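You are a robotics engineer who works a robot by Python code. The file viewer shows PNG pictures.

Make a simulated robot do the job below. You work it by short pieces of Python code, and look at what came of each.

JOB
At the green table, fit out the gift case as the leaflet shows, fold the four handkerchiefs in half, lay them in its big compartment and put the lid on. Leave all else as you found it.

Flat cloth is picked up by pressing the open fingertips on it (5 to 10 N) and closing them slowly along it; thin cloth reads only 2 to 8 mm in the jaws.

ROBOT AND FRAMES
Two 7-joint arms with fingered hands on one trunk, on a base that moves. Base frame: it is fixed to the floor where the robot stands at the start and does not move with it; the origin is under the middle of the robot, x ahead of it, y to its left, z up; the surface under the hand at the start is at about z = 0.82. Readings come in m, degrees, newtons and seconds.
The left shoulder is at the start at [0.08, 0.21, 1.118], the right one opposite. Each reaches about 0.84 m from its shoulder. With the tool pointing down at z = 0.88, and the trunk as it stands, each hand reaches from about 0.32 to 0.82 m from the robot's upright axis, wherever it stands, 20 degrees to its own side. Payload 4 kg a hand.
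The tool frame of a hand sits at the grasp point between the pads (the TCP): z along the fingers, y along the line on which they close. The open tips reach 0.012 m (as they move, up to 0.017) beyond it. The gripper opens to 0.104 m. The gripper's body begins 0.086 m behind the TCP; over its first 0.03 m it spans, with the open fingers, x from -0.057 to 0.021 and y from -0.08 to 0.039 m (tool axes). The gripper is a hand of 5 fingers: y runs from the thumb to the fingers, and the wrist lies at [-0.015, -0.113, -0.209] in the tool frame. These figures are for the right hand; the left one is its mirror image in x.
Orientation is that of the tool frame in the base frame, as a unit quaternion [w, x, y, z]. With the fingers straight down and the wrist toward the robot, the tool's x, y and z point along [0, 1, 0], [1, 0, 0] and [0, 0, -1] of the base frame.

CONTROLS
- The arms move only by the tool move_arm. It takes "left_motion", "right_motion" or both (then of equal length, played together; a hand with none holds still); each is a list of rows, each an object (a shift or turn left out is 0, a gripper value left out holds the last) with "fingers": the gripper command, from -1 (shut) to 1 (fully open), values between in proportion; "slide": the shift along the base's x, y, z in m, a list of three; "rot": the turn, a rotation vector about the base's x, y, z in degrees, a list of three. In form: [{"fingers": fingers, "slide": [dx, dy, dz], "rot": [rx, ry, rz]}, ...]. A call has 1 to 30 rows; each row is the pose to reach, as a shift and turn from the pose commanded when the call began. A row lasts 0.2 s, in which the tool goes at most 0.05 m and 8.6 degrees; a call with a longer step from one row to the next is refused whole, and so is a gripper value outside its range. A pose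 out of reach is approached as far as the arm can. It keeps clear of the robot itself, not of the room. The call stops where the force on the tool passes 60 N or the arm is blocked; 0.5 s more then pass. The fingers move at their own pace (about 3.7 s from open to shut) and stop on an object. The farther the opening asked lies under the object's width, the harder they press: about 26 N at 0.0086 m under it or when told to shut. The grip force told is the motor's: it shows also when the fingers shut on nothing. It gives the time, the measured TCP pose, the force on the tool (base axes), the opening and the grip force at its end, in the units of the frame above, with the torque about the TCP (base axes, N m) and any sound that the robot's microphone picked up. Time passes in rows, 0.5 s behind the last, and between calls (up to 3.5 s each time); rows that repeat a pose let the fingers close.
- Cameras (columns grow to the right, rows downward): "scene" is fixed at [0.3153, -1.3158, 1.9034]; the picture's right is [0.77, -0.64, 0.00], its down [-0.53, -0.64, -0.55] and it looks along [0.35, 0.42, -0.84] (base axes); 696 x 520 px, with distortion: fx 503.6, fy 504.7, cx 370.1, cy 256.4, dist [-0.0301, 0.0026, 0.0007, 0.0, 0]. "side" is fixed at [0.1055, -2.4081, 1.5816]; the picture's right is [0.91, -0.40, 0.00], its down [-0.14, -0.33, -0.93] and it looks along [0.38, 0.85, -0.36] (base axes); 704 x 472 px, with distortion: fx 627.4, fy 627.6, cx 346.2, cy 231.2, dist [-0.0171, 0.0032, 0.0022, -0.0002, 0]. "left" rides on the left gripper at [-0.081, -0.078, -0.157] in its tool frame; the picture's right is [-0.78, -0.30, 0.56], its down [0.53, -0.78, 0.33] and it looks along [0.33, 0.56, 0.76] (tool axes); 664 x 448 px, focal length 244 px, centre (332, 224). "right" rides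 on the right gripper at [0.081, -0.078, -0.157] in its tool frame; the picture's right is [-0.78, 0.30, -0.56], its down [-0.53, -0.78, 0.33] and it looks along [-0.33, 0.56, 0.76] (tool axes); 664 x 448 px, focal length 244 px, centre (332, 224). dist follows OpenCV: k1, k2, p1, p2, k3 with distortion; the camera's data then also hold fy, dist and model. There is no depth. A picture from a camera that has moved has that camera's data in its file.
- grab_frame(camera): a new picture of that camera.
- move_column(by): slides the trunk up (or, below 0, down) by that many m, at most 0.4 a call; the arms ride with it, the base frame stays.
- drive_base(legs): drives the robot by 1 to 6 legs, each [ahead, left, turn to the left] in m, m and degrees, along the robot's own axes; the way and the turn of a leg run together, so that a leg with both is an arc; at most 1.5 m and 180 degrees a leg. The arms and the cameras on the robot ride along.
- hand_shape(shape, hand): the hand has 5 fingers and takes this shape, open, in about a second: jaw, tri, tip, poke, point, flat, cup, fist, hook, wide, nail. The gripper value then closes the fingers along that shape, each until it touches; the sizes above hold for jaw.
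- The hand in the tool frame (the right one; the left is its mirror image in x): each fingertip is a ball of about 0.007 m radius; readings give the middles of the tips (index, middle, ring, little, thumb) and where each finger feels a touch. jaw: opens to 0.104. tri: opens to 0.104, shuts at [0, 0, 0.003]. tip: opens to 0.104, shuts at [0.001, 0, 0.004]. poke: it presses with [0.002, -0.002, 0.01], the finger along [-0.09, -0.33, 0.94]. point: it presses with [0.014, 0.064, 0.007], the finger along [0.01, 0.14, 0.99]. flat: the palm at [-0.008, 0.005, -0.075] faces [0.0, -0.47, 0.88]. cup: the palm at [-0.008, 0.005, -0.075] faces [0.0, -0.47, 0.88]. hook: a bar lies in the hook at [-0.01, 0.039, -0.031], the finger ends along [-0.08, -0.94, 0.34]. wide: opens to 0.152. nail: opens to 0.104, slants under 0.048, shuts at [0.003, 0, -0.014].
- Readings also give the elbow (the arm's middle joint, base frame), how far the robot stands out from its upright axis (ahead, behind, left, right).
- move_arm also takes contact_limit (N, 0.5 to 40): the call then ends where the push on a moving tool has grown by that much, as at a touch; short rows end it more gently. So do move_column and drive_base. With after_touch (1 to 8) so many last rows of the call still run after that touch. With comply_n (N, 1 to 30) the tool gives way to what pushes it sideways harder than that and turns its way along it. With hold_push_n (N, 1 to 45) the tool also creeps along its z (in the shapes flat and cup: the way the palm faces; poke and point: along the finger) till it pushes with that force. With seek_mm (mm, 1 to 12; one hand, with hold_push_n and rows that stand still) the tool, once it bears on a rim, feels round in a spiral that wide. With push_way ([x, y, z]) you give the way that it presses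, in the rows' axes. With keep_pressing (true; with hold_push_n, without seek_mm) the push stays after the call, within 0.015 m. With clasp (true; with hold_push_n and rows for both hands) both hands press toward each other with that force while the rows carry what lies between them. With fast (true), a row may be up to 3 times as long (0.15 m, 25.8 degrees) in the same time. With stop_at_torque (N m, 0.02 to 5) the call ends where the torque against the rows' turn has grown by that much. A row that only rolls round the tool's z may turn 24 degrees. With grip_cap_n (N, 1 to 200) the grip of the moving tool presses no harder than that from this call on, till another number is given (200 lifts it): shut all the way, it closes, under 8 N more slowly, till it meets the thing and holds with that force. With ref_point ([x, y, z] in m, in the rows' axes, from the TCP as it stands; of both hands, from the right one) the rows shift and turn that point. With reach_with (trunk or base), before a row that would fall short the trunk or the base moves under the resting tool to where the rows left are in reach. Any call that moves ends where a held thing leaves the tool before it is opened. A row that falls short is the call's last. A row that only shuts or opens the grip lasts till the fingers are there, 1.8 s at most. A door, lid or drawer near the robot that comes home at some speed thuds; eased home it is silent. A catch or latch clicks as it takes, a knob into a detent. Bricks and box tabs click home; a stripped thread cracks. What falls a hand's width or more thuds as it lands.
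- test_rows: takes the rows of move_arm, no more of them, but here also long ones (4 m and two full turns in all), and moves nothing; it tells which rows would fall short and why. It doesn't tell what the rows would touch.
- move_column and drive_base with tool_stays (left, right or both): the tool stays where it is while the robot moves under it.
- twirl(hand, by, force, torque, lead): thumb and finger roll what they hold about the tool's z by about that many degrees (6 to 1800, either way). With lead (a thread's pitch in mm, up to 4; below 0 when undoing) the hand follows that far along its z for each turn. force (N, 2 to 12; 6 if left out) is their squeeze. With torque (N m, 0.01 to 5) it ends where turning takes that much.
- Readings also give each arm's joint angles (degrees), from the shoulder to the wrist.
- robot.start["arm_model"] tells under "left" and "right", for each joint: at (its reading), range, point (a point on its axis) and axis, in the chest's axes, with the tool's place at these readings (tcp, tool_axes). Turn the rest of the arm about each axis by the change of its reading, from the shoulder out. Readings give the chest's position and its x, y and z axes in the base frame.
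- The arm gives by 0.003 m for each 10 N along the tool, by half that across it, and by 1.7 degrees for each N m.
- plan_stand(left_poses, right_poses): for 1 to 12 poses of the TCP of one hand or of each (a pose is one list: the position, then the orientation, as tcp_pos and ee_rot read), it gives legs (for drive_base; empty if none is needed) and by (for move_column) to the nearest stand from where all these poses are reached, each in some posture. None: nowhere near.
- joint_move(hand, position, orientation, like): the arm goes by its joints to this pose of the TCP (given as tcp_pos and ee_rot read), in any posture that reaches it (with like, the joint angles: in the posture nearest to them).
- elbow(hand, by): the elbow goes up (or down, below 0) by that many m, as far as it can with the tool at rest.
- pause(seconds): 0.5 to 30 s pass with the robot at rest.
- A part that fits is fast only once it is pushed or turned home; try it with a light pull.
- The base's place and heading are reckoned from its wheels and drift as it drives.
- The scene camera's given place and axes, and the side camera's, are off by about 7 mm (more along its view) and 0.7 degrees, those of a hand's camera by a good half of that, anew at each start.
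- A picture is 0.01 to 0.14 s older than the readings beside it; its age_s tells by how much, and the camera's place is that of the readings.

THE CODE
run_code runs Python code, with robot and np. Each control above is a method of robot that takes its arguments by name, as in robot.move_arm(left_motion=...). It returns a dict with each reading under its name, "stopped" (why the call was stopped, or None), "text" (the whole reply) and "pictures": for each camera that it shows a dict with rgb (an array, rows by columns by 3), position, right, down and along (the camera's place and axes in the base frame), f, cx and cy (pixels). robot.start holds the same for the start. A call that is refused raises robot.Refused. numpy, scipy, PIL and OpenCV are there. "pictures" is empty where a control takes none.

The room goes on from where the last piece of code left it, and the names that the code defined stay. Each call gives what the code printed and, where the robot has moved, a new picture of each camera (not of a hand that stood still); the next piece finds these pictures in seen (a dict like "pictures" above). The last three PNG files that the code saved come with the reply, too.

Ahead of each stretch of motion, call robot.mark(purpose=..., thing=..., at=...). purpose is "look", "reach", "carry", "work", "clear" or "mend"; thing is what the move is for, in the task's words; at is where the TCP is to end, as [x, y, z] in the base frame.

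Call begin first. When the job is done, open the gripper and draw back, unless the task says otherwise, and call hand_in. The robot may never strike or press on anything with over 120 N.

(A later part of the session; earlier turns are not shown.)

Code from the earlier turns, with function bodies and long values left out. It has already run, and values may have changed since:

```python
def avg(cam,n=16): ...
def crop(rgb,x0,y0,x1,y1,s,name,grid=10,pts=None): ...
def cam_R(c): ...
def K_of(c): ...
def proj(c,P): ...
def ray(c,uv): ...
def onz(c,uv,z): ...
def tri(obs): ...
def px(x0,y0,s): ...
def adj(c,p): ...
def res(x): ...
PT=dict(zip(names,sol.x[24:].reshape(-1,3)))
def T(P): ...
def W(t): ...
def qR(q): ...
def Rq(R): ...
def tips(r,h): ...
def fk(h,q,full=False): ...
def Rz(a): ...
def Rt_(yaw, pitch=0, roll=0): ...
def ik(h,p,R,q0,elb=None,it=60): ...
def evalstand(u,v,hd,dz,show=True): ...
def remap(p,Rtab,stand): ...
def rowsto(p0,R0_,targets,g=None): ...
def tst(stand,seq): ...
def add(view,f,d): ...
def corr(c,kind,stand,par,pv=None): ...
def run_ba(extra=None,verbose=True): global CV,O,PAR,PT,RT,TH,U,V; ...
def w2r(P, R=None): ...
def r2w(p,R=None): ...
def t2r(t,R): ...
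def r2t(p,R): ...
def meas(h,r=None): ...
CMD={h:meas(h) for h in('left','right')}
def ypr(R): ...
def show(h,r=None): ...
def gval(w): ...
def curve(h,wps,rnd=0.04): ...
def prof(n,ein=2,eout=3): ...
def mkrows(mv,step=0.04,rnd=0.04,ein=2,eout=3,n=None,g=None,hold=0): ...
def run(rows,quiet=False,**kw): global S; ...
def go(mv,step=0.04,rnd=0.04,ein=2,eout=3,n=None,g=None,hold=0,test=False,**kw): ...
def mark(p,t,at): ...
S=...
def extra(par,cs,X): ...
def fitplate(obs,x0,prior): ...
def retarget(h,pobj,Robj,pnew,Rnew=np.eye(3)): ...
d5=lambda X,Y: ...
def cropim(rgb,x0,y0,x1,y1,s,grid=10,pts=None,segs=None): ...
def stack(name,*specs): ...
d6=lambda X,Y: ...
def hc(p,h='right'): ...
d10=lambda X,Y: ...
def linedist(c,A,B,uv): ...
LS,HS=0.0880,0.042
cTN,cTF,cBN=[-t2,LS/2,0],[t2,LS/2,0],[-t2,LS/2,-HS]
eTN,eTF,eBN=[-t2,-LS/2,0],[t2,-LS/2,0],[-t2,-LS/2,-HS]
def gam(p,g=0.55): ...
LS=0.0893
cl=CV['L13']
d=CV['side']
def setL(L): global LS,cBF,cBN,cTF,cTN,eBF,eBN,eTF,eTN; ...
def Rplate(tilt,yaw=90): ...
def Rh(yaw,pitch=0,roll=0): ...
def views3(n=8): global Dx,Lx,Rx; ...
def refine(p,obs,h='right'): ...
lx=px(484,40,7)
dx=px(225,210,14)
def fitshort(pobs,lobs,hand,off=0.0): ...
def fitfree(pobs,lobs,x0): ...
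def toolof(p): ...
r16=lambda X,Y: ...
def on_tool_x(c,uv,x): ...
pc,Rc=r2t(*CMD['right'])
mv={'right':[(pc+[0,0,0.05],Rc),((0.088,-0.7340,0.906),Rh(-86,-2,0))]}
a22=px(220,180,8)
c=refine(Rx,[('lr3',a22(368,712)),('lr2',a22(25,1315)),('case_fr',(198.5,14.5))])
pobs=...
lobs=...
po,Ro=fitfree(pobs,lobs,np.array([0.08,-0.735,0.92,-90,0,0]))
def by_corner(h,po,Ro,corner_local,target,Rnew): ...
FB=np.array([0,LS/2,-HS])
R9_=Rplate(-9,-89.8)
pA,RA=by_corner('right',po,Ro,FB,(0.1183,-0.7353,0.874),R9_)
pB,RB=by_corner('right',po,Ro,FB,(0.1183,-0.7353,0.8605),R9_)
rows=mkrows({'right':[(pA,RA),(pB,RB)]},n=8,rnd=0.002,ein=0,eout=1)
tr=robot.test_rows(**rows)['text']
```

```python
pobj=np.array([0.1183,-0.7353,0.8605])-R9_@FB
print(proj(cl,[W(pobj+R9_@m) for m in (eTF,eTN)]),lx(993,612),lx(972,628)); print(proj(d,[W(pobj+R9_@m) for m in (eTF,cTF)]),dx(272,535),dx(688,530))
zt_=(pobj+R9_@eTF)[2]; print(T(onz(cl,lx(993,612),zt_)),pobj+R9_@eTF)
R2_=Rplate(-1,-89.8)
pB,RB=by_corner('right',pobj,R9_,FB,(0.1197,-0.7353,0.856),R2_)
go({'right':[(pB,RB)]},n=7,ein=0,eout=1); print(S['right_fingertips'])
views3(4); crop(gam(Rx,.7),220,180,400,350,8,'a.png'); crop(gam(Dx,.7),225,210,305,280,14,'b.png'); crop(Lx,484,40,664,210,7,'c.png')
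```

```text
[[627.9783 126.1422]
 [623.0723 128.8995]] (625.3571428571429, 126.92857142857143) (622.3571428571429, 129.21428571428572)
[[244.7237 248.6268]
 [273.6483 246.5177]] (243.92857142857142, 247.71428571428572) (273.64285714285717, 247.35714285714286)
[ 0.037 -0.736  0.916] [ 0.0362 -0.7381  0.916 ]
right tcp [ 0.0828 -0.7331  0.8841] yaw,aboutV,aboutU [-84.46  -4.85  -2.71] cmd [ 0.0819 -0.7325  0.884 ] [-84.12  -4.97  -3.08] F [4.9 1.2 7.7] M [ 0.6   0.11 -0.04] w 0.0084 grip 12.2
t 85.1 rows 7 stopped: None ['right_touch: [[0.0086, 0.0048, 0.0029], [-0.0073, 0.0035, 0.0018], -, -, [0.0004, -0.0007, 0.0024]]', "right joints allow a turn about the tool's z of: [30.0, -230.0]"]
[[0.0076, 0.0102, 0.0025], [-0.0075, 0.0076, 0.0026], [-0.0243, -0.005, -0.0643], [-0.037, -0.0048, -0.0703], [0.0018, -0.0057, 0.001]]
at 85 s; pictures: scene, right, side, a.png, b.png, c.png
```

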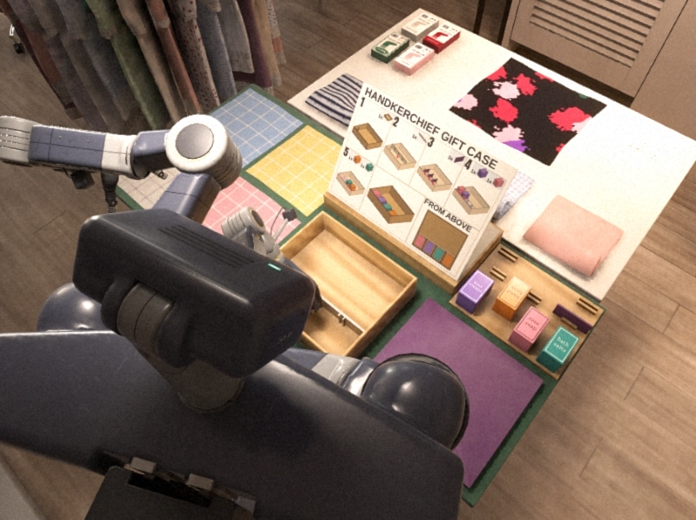

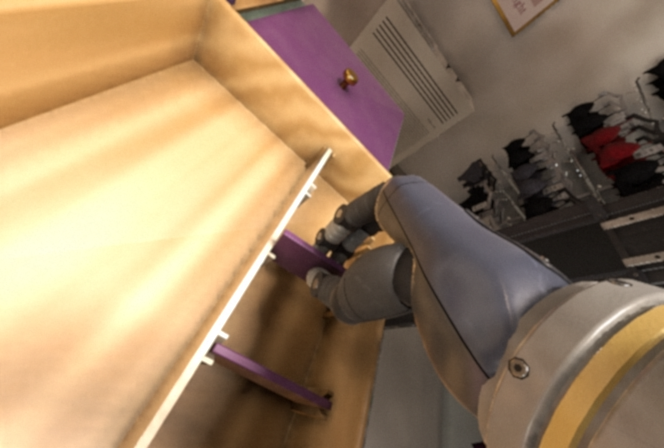

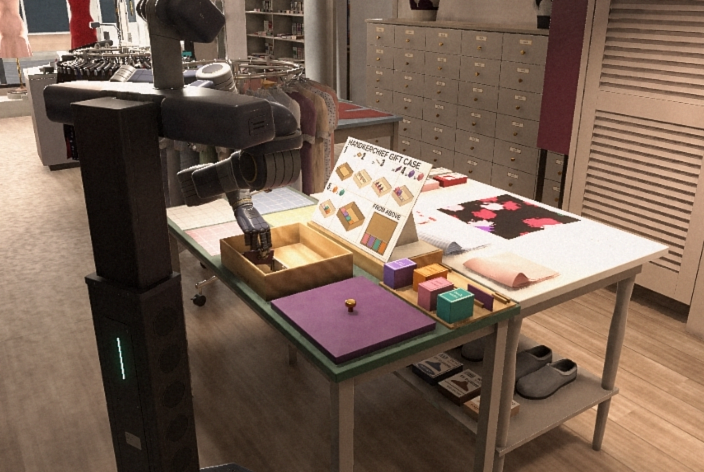

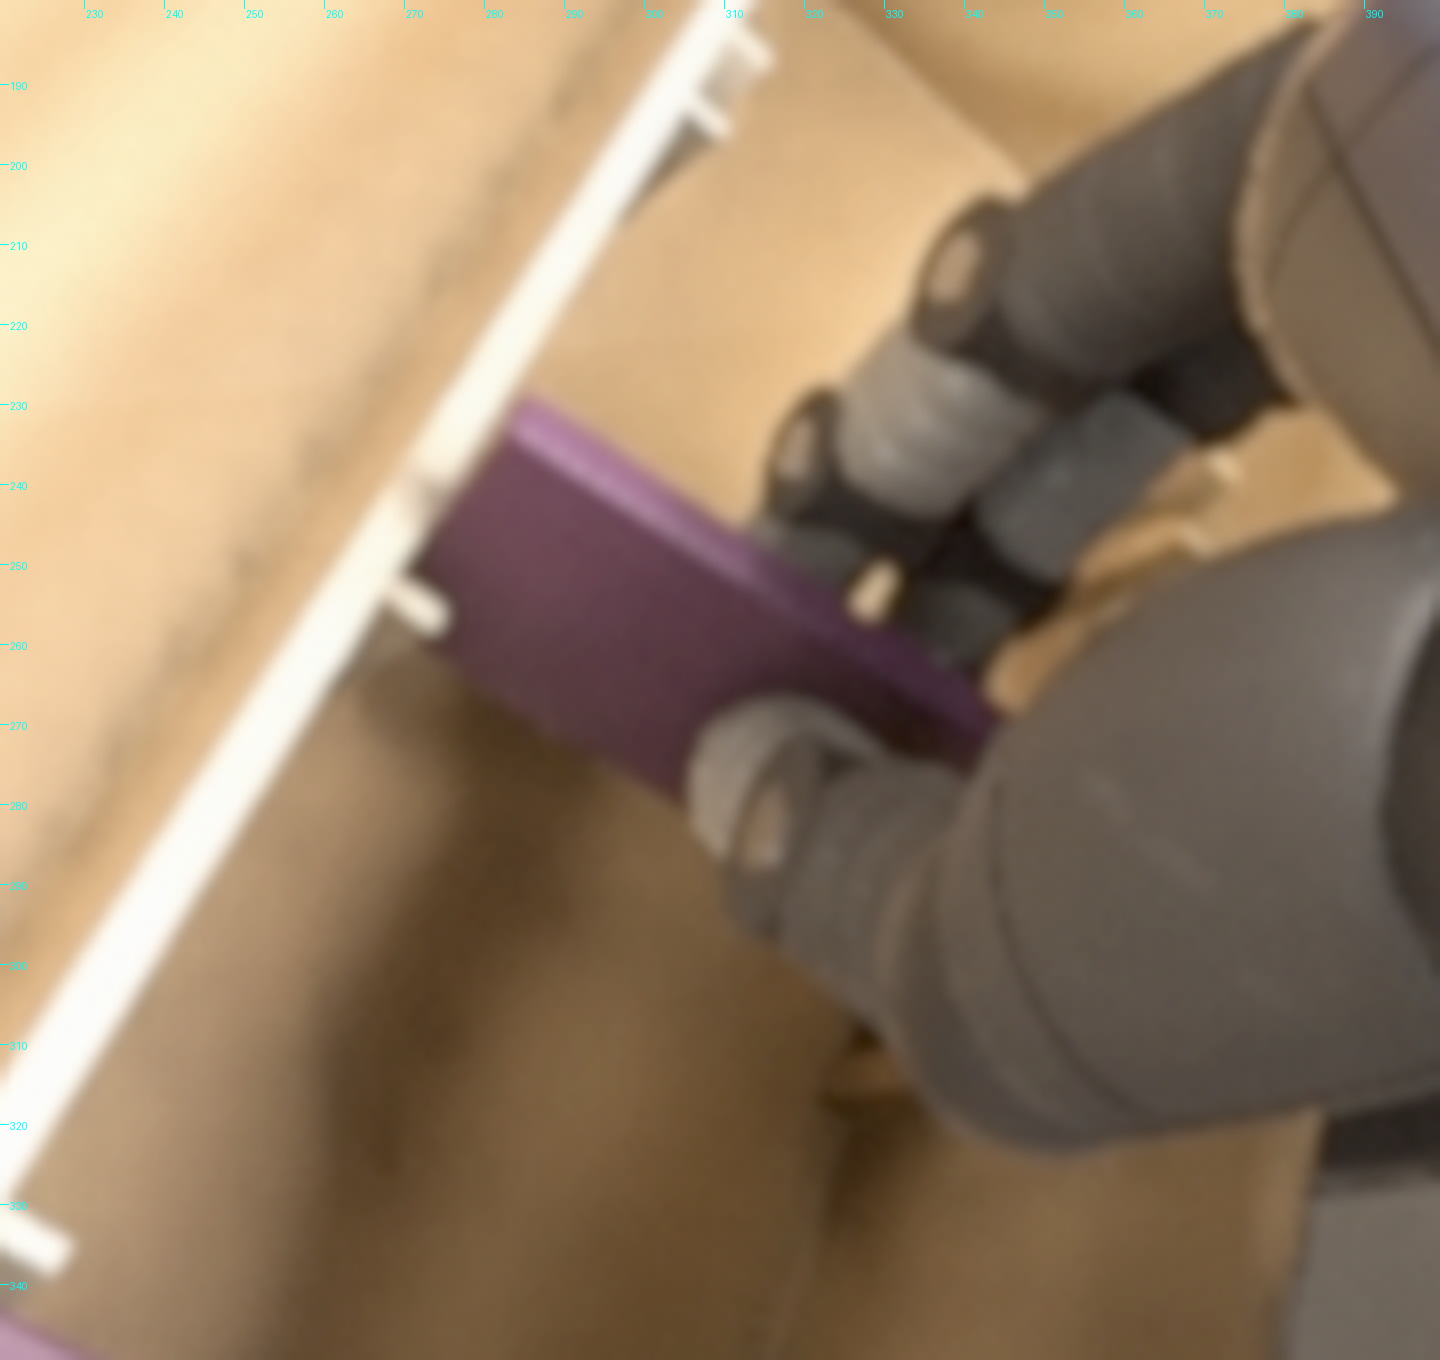

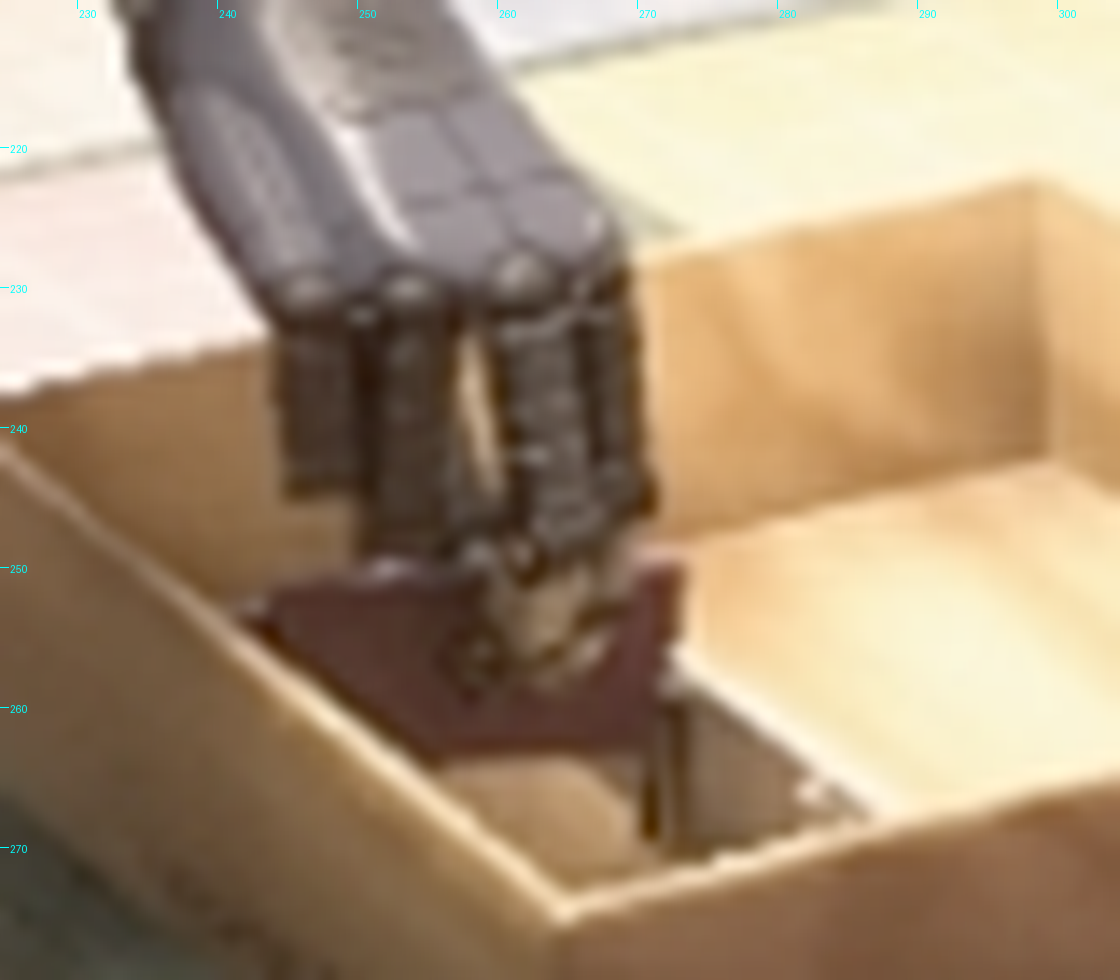

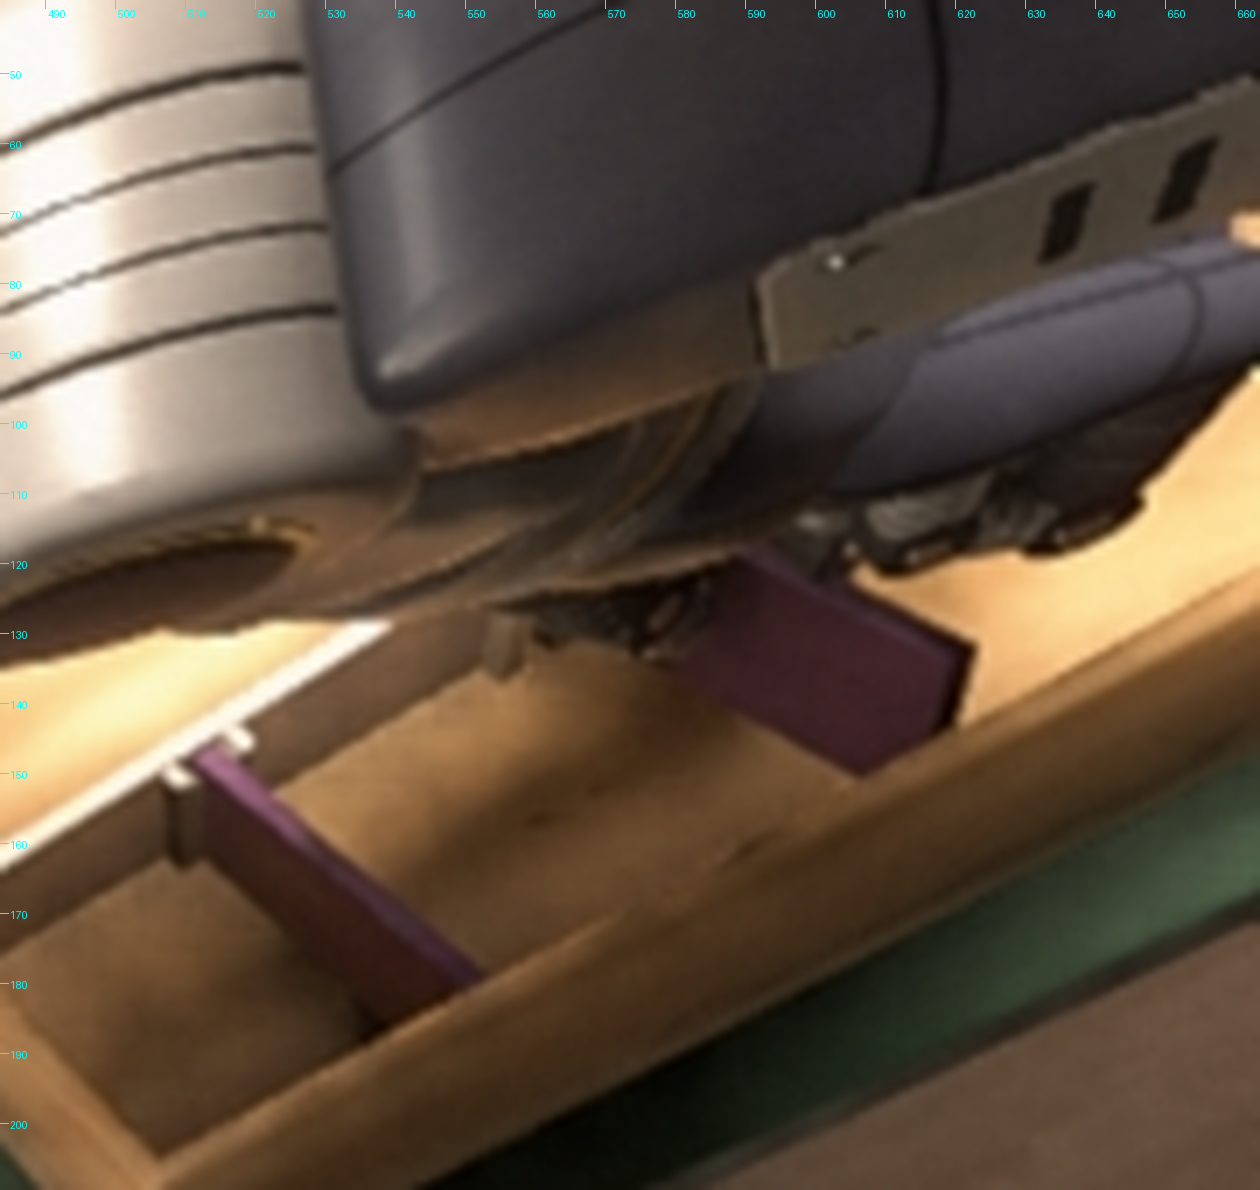

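```python
views3(8)
c=refine(Rx,[('lr3',a22(418,606)),('lr2',a22(35,1245))])
for n,p in {'lr5':(708,118),'lr6':(750,45),'n5':(1195,542),'n6':(1220,467)}.items(): print(n,T(onz(c,a22(*p),0.8685)))
pobs=[(c,cTN,a22(506,432),.6),(c,cTF,a22(528,394),.7),(d,cTF,dx(688,563),.6),(cl,eTF,lx(978,645),.6),(cl,eTN,lx(955,660),.8)]
lobs=[(c,cBN,eBN,a22(680,803),.4),(c,cBN,eBN,a22(450,668),.5),(c,cTF,eTF,a22(745,530),.4),(c,cTF,eTF,a22(985,698),.4),(c,cTN,eTN,a22(740,590),.4),(d,cBF,eBF,dx(540,752),.4),(d,cTF,eTF,dx(320,582),.6),(cl,cBN,eBN,lx(860,777),.6),(cl,cBN,eBN,lx(700,688),.6),(cl,cTF,eTF,lx(860,590),.6),(cl,eTF,eBF,lx(958,720),.6)]
po,Ro=fitfree(pobs,lobs,np.array([0.08,-0.735,0.90,-90,0,-9])); show('right')
crop(gam(Rx,.5),290,260,380,350,12,'a.png',pts=proj(c,[W(po+Ro@m) for m in (eBN,eBF)]+[PT['n3'],PT['n4']]))
```

```text
refine [ 0.0009 -0.0003  0.0012] [-0.1194 -0.0738 -0.0782] [ 2.2 -2.4 -1.4 -2.2] [ 1.9 -0.5 -1.4 -0. ]
lr5 [ 0.1185 -0.8033  0.8685]
lr6 [ 0.1187 -0.8179  0.8685]
n5 [ 0.0328 -0.8033  0.8685]
n6 [ 0.032  -0.8176  0.8685]
fit [  0.081   -0.7342   0.9007 -89.781   -2.1204  -7.8314] 
 sd [0.0003 0.0004 0.0006 0.6805 0.4202 1.0666] 
 res [-0.3  0.6  0.5 -0.2  0.2 -1.6  0.4 -0.2 -1.6  0.6 -0.8  1.  -1.2  1.2  0.2  1.4  0.3 -0.5 -0.   1.   0.1]
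cTN [ 0.1255 -0.7317  0.8945]
cTF [ 0.1255 -0.7367  0.8947]
cBN [ 0.1198 -0.7333  0.8529]
cBF [ 0.1198 -0.7383  0.8531]
eTN [ 0.0365 -0.7316  0.9067]
eTF [ 0.0366 -0.7366  0.9069]
eBN [ 0.0308 -0.7332  0.8651]
eBF [ 0.0308 -0.7382  0.8653]
right tcp [ 0.0828 -0.7331  0.8841] yaw,aboutV,aboutU [-84.46  -4.85  -2.71] cmd [ 0.0819 -0.7325  0.884 ] [-84.12  -4.97  -3.08] F [4.9 1.2 7.7] M [ 0.6   0.11 -0.04] w 0.0084 grip 12.2
at 85 s; pictures: a.png
```

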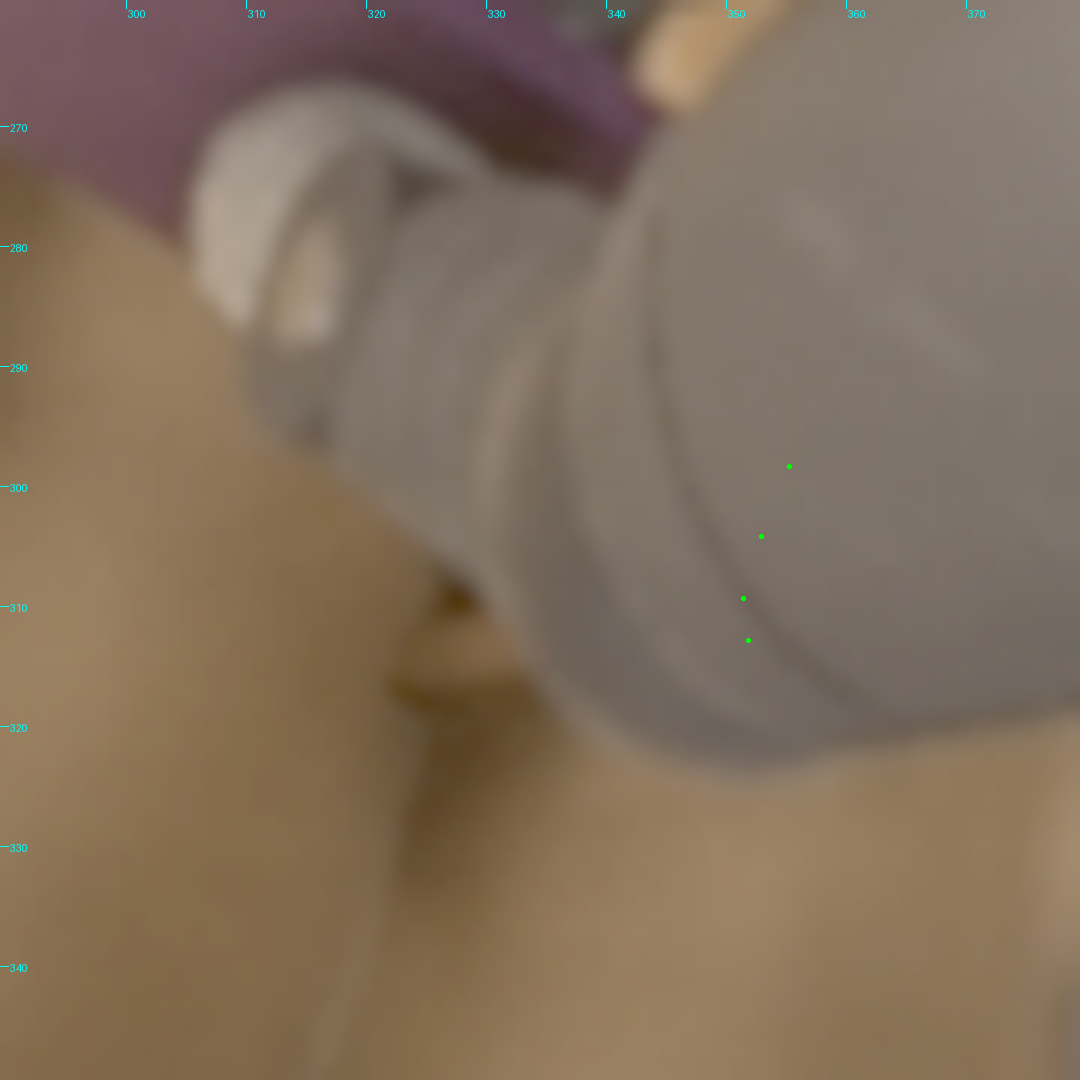

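```python
pm,Rm=r2t(*meas('right')); Rn=Rplate(0,-89.8); pnew=np.array([0.0756,-0.7355,0.8615+HS])
dR=Rn@Ro.T; pB=pnew+dR@(pm-po)+[0.001,0,0]; RB=dR@Rm; pc,Rc=r2t(*CMD['right']); print(pB,ypr(RB))
go({'right':[(pc+[0.002,0,0.001],Rc),(pB,RB)]},n=7,rnd=0.001,ein=1,eout=1); print(S['right_fingertips'])
views3(4); crop(gam(Rx,.7),220,180,400,350,8,'a.png'); crop(gam(Dx,.7),225,210,305,280,14,'b.png'); crop(Lx,484,40,664,210,7,'c.png')
```

```text
[ 0.0806 -0.7338  0.8874] [-84.9138  -3.4336   5.2959]
right tcp [ 0.0809 -0.7346  0.8876] yaw,aboutV,aboutU [-84.85  -3.41   5.93] cmd [ 0.0806 -0.7338  0.8874] [-84.91  -3.43   5.3 ] F [ 2.9 -1.2  6.2] M [0.89 0.22 0.16] w 0.0075 grip 11.4
t 86.8 rows 7 stopped: None ['right_touch: [[0.0081, 0.005, 0.0028], [-0.0087, 0.0032, 0.0024], -, -, [0.0009, -0.0014, 0.0022]]', "right joints allow a turn about the tool's z of: [30.0, -240.0]"]
[[0.0075, 0.0101, 0.0044], [-0.0075, 0.0076, 0.0026], [-0.0243, -0.005, -0.0643], [-0.037, -0.0048, -0.0703], [0.0018, -0.0057, 0.001]]
at 87 s; pictures: scene, right, side, a.png, b.png, c.png
```

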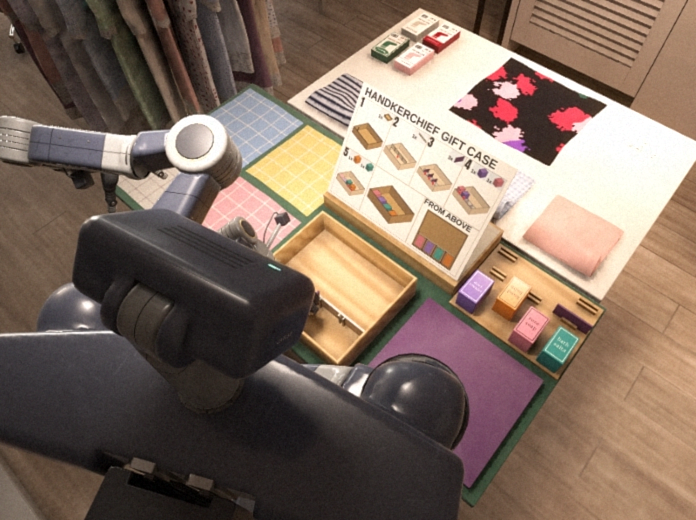

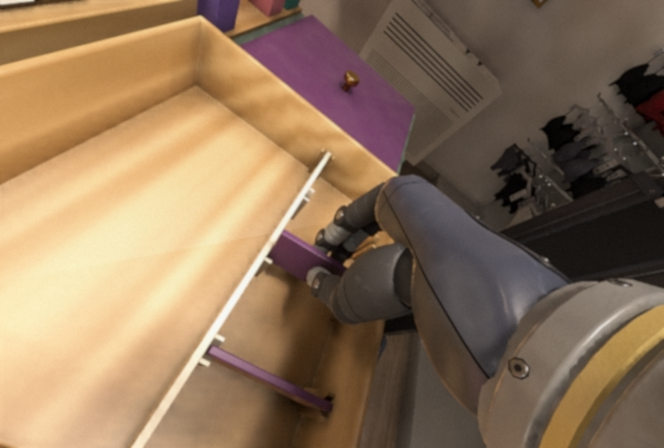

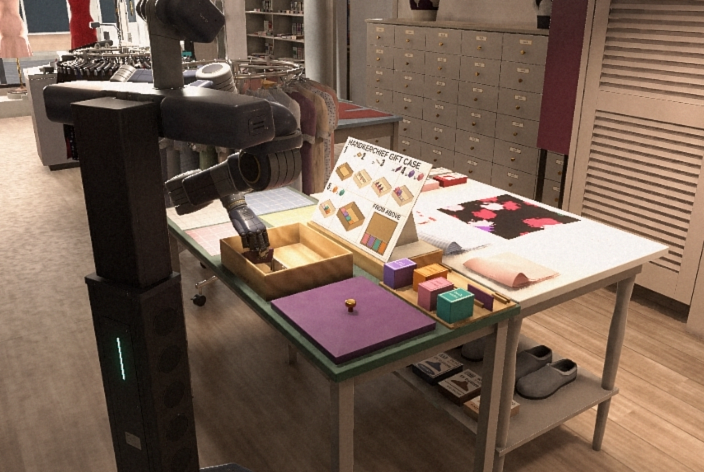

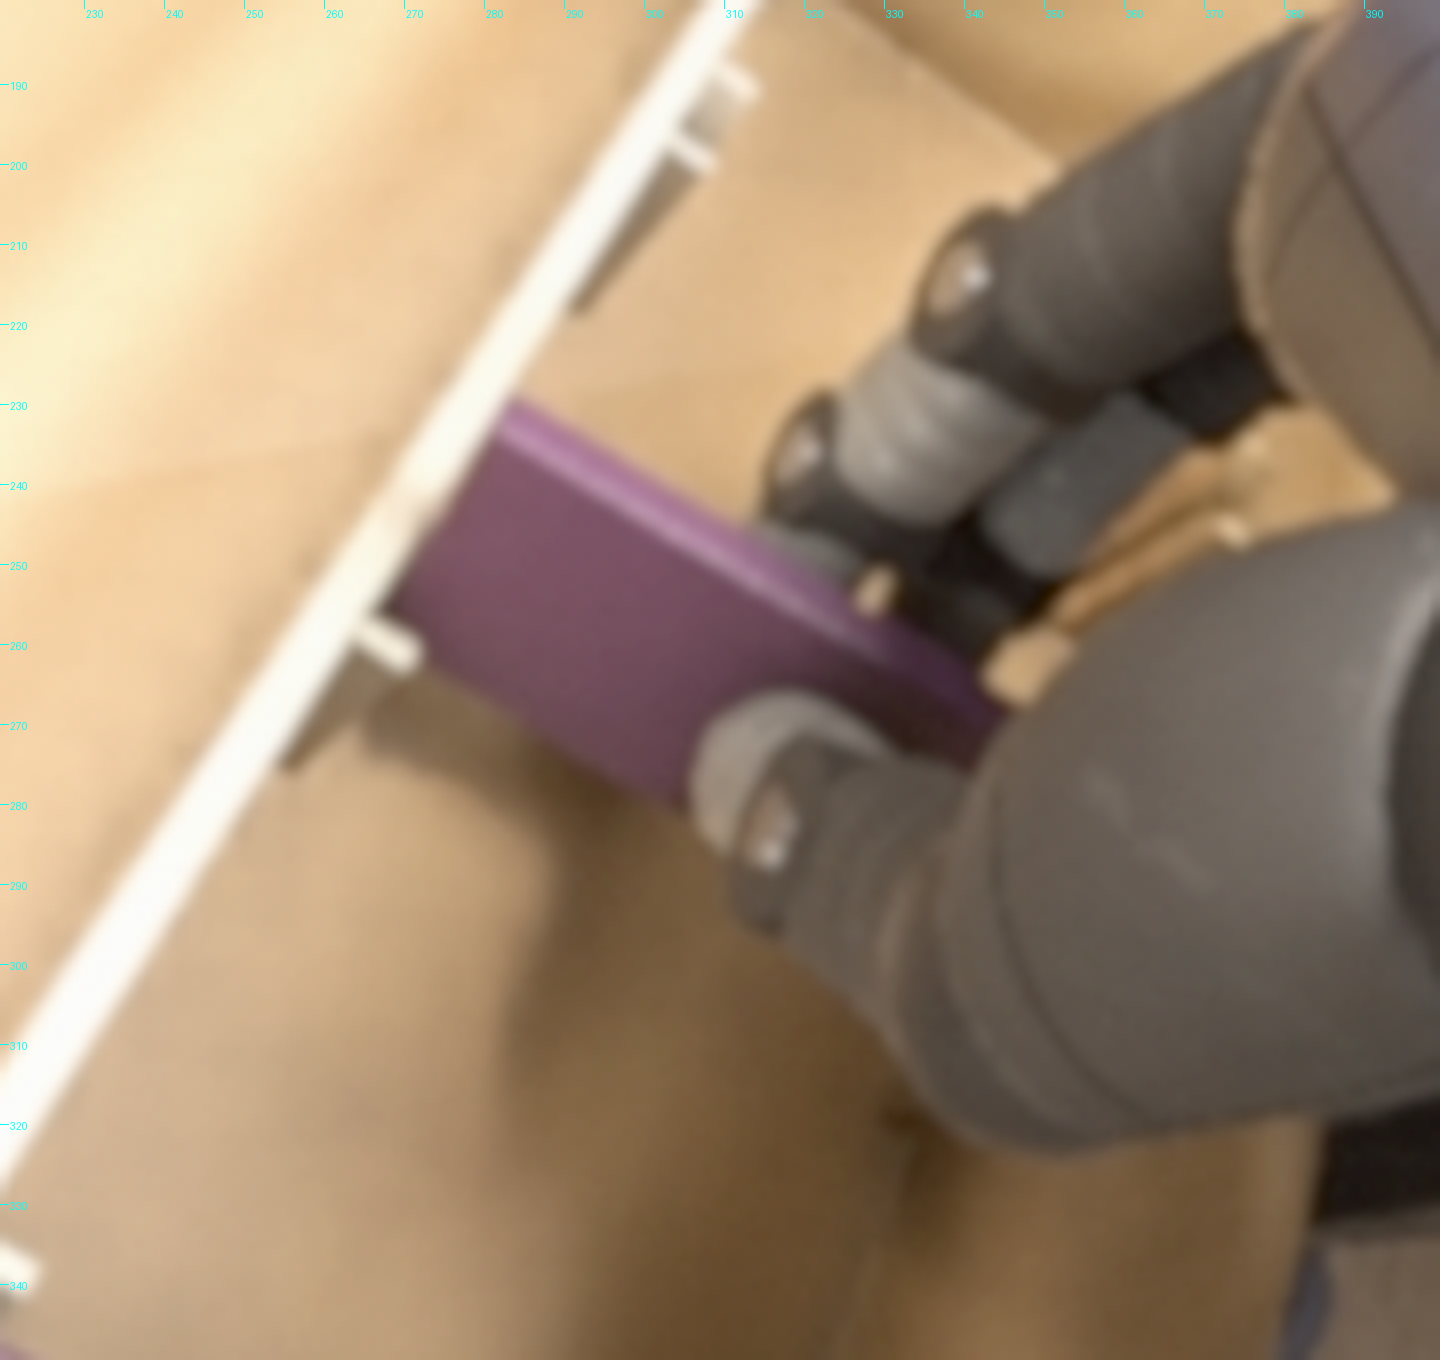

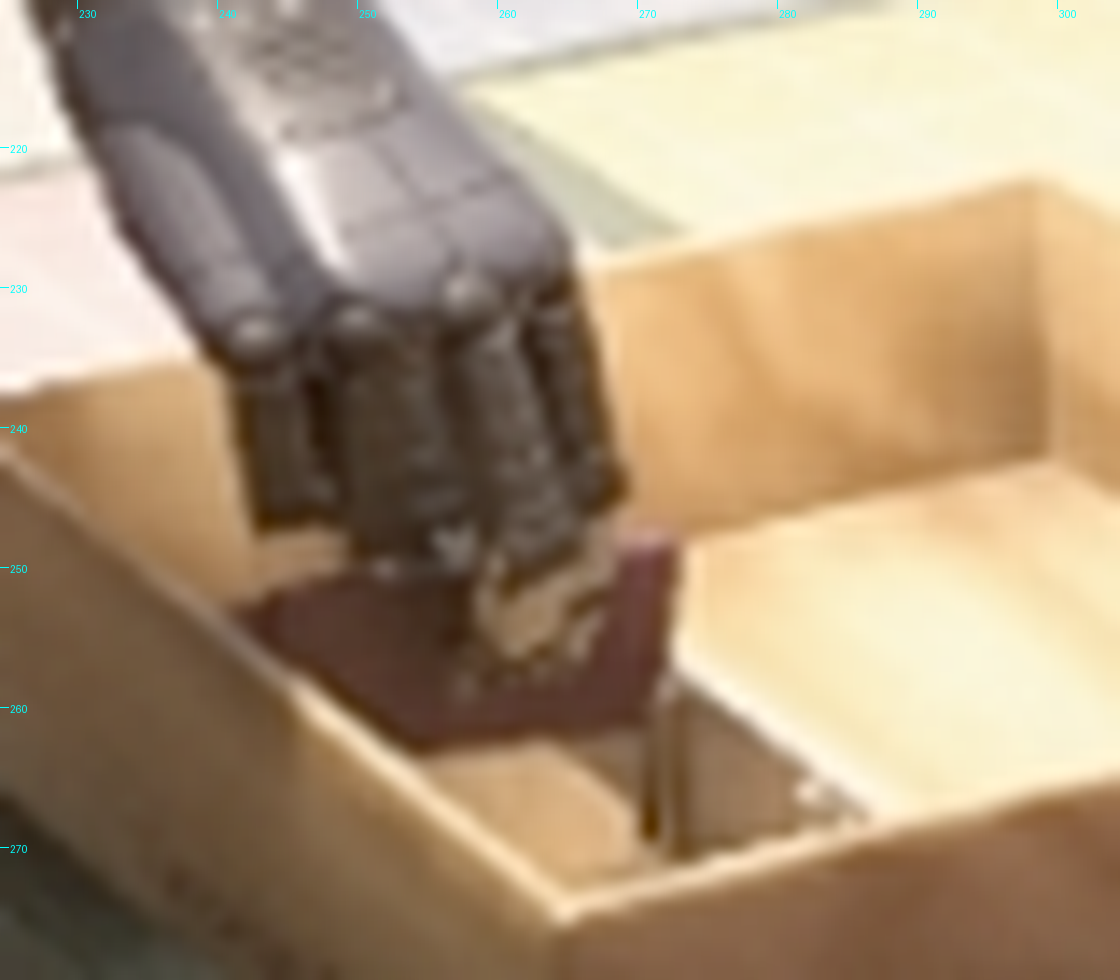

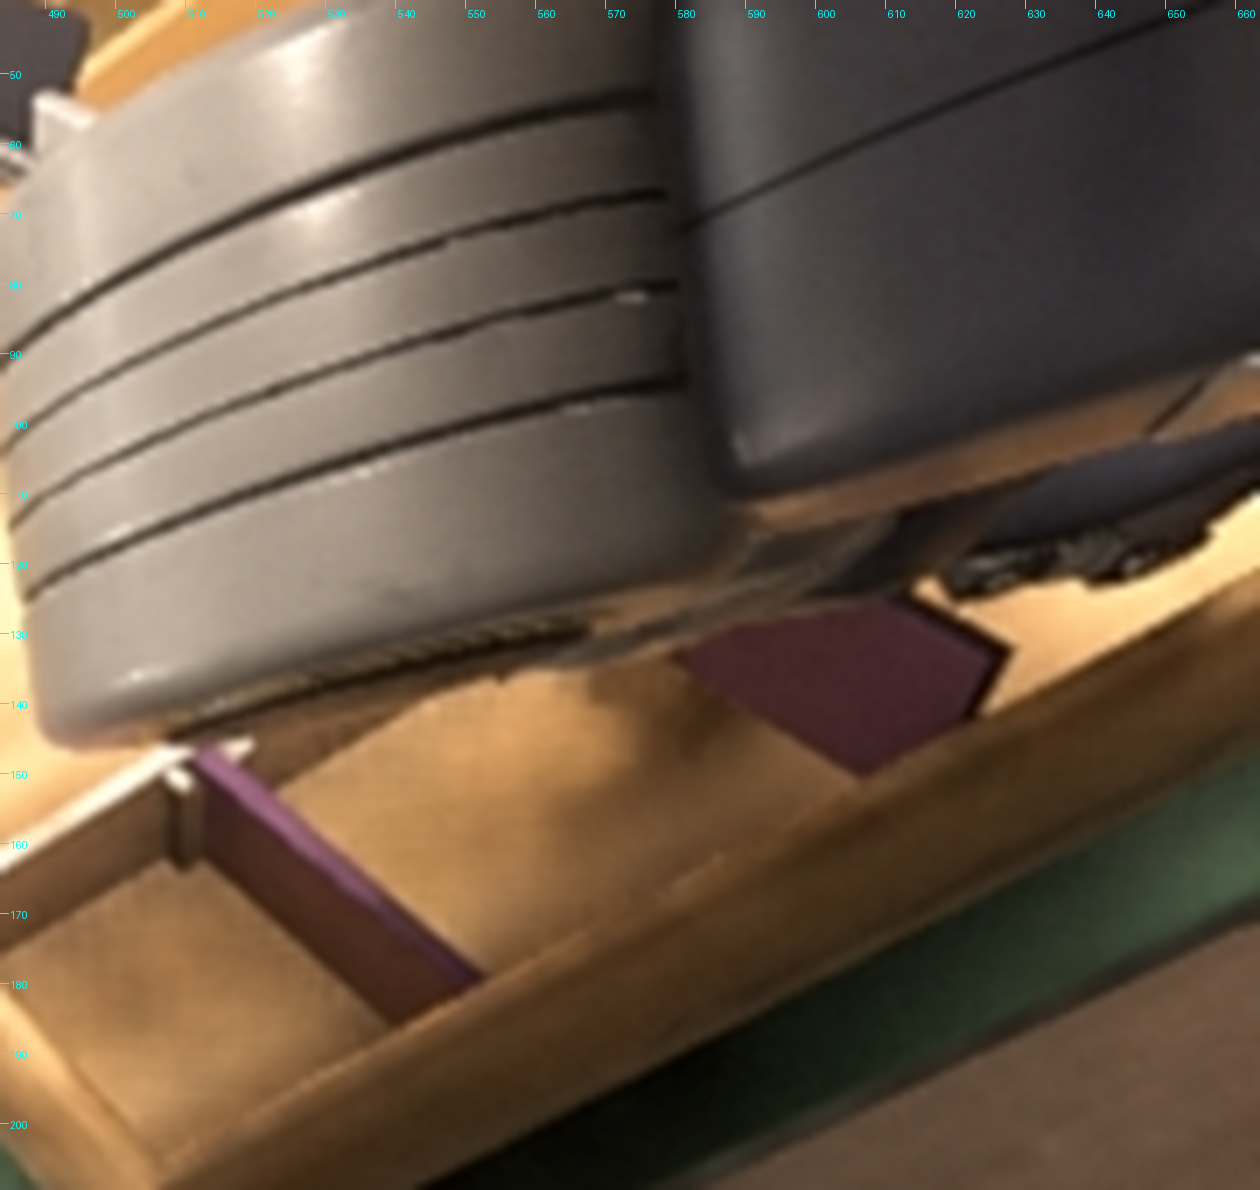

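```python
pc,Rc=r2t(*CMD['right']); R_=Rh(-85.5,-3.4,1.5)
go({'right':[(pc+[0.0018,0,-0.001],Rc),(pc+[0.0018,0,-0.016],Rc),(pc+[0.0018,0,-0.0345],R_)]},step=0.005,rnd=0.001,ein=1,eout=2,contact_limit=10); print(S['right_fingertips'])
views3(4); crop(gam(Rx,.7),220,180,400,350,8,'a.png'); crop(gam(Dx,.7),225,210,305,280,14,'b.png'); crop(Lx,484,40,664,210,7,'c.png')
```

```text
right tcp [ 0.0815 -0.7337  0.854 ] yaw,aboutV,aboutU [-85.44  -3.45   1.78] cmd [ 0.0824 -0.7338  0.8529] [-85.5  -3.4   1.5] F [0.5 2.  7.6] M [-0.29  0.52 -0.16] w 0.0073 grip 12.2
t 89.1 rows 10 stopped: None ['right_touch: [[0.0092, 0.0047, 0.0029], [-0.0088, 0.0026, 0.0019], -, -, [0.0002, -0.0009, 0.0015]]', "right joints allow a turn about the tool's z of: [30.0, -260.0]"]
[[0.0075, 0.0101, 0.0044], [-0.0077, 0.0083, 0.0032], [-0.0243, -0.005, -0.0643], [-0.037, -0.0048, -0.0703], [0.0011, -0.0058, 0.0006]]
at 89 s; pictures: scene, right, side, a.png, b.png, c.png
```

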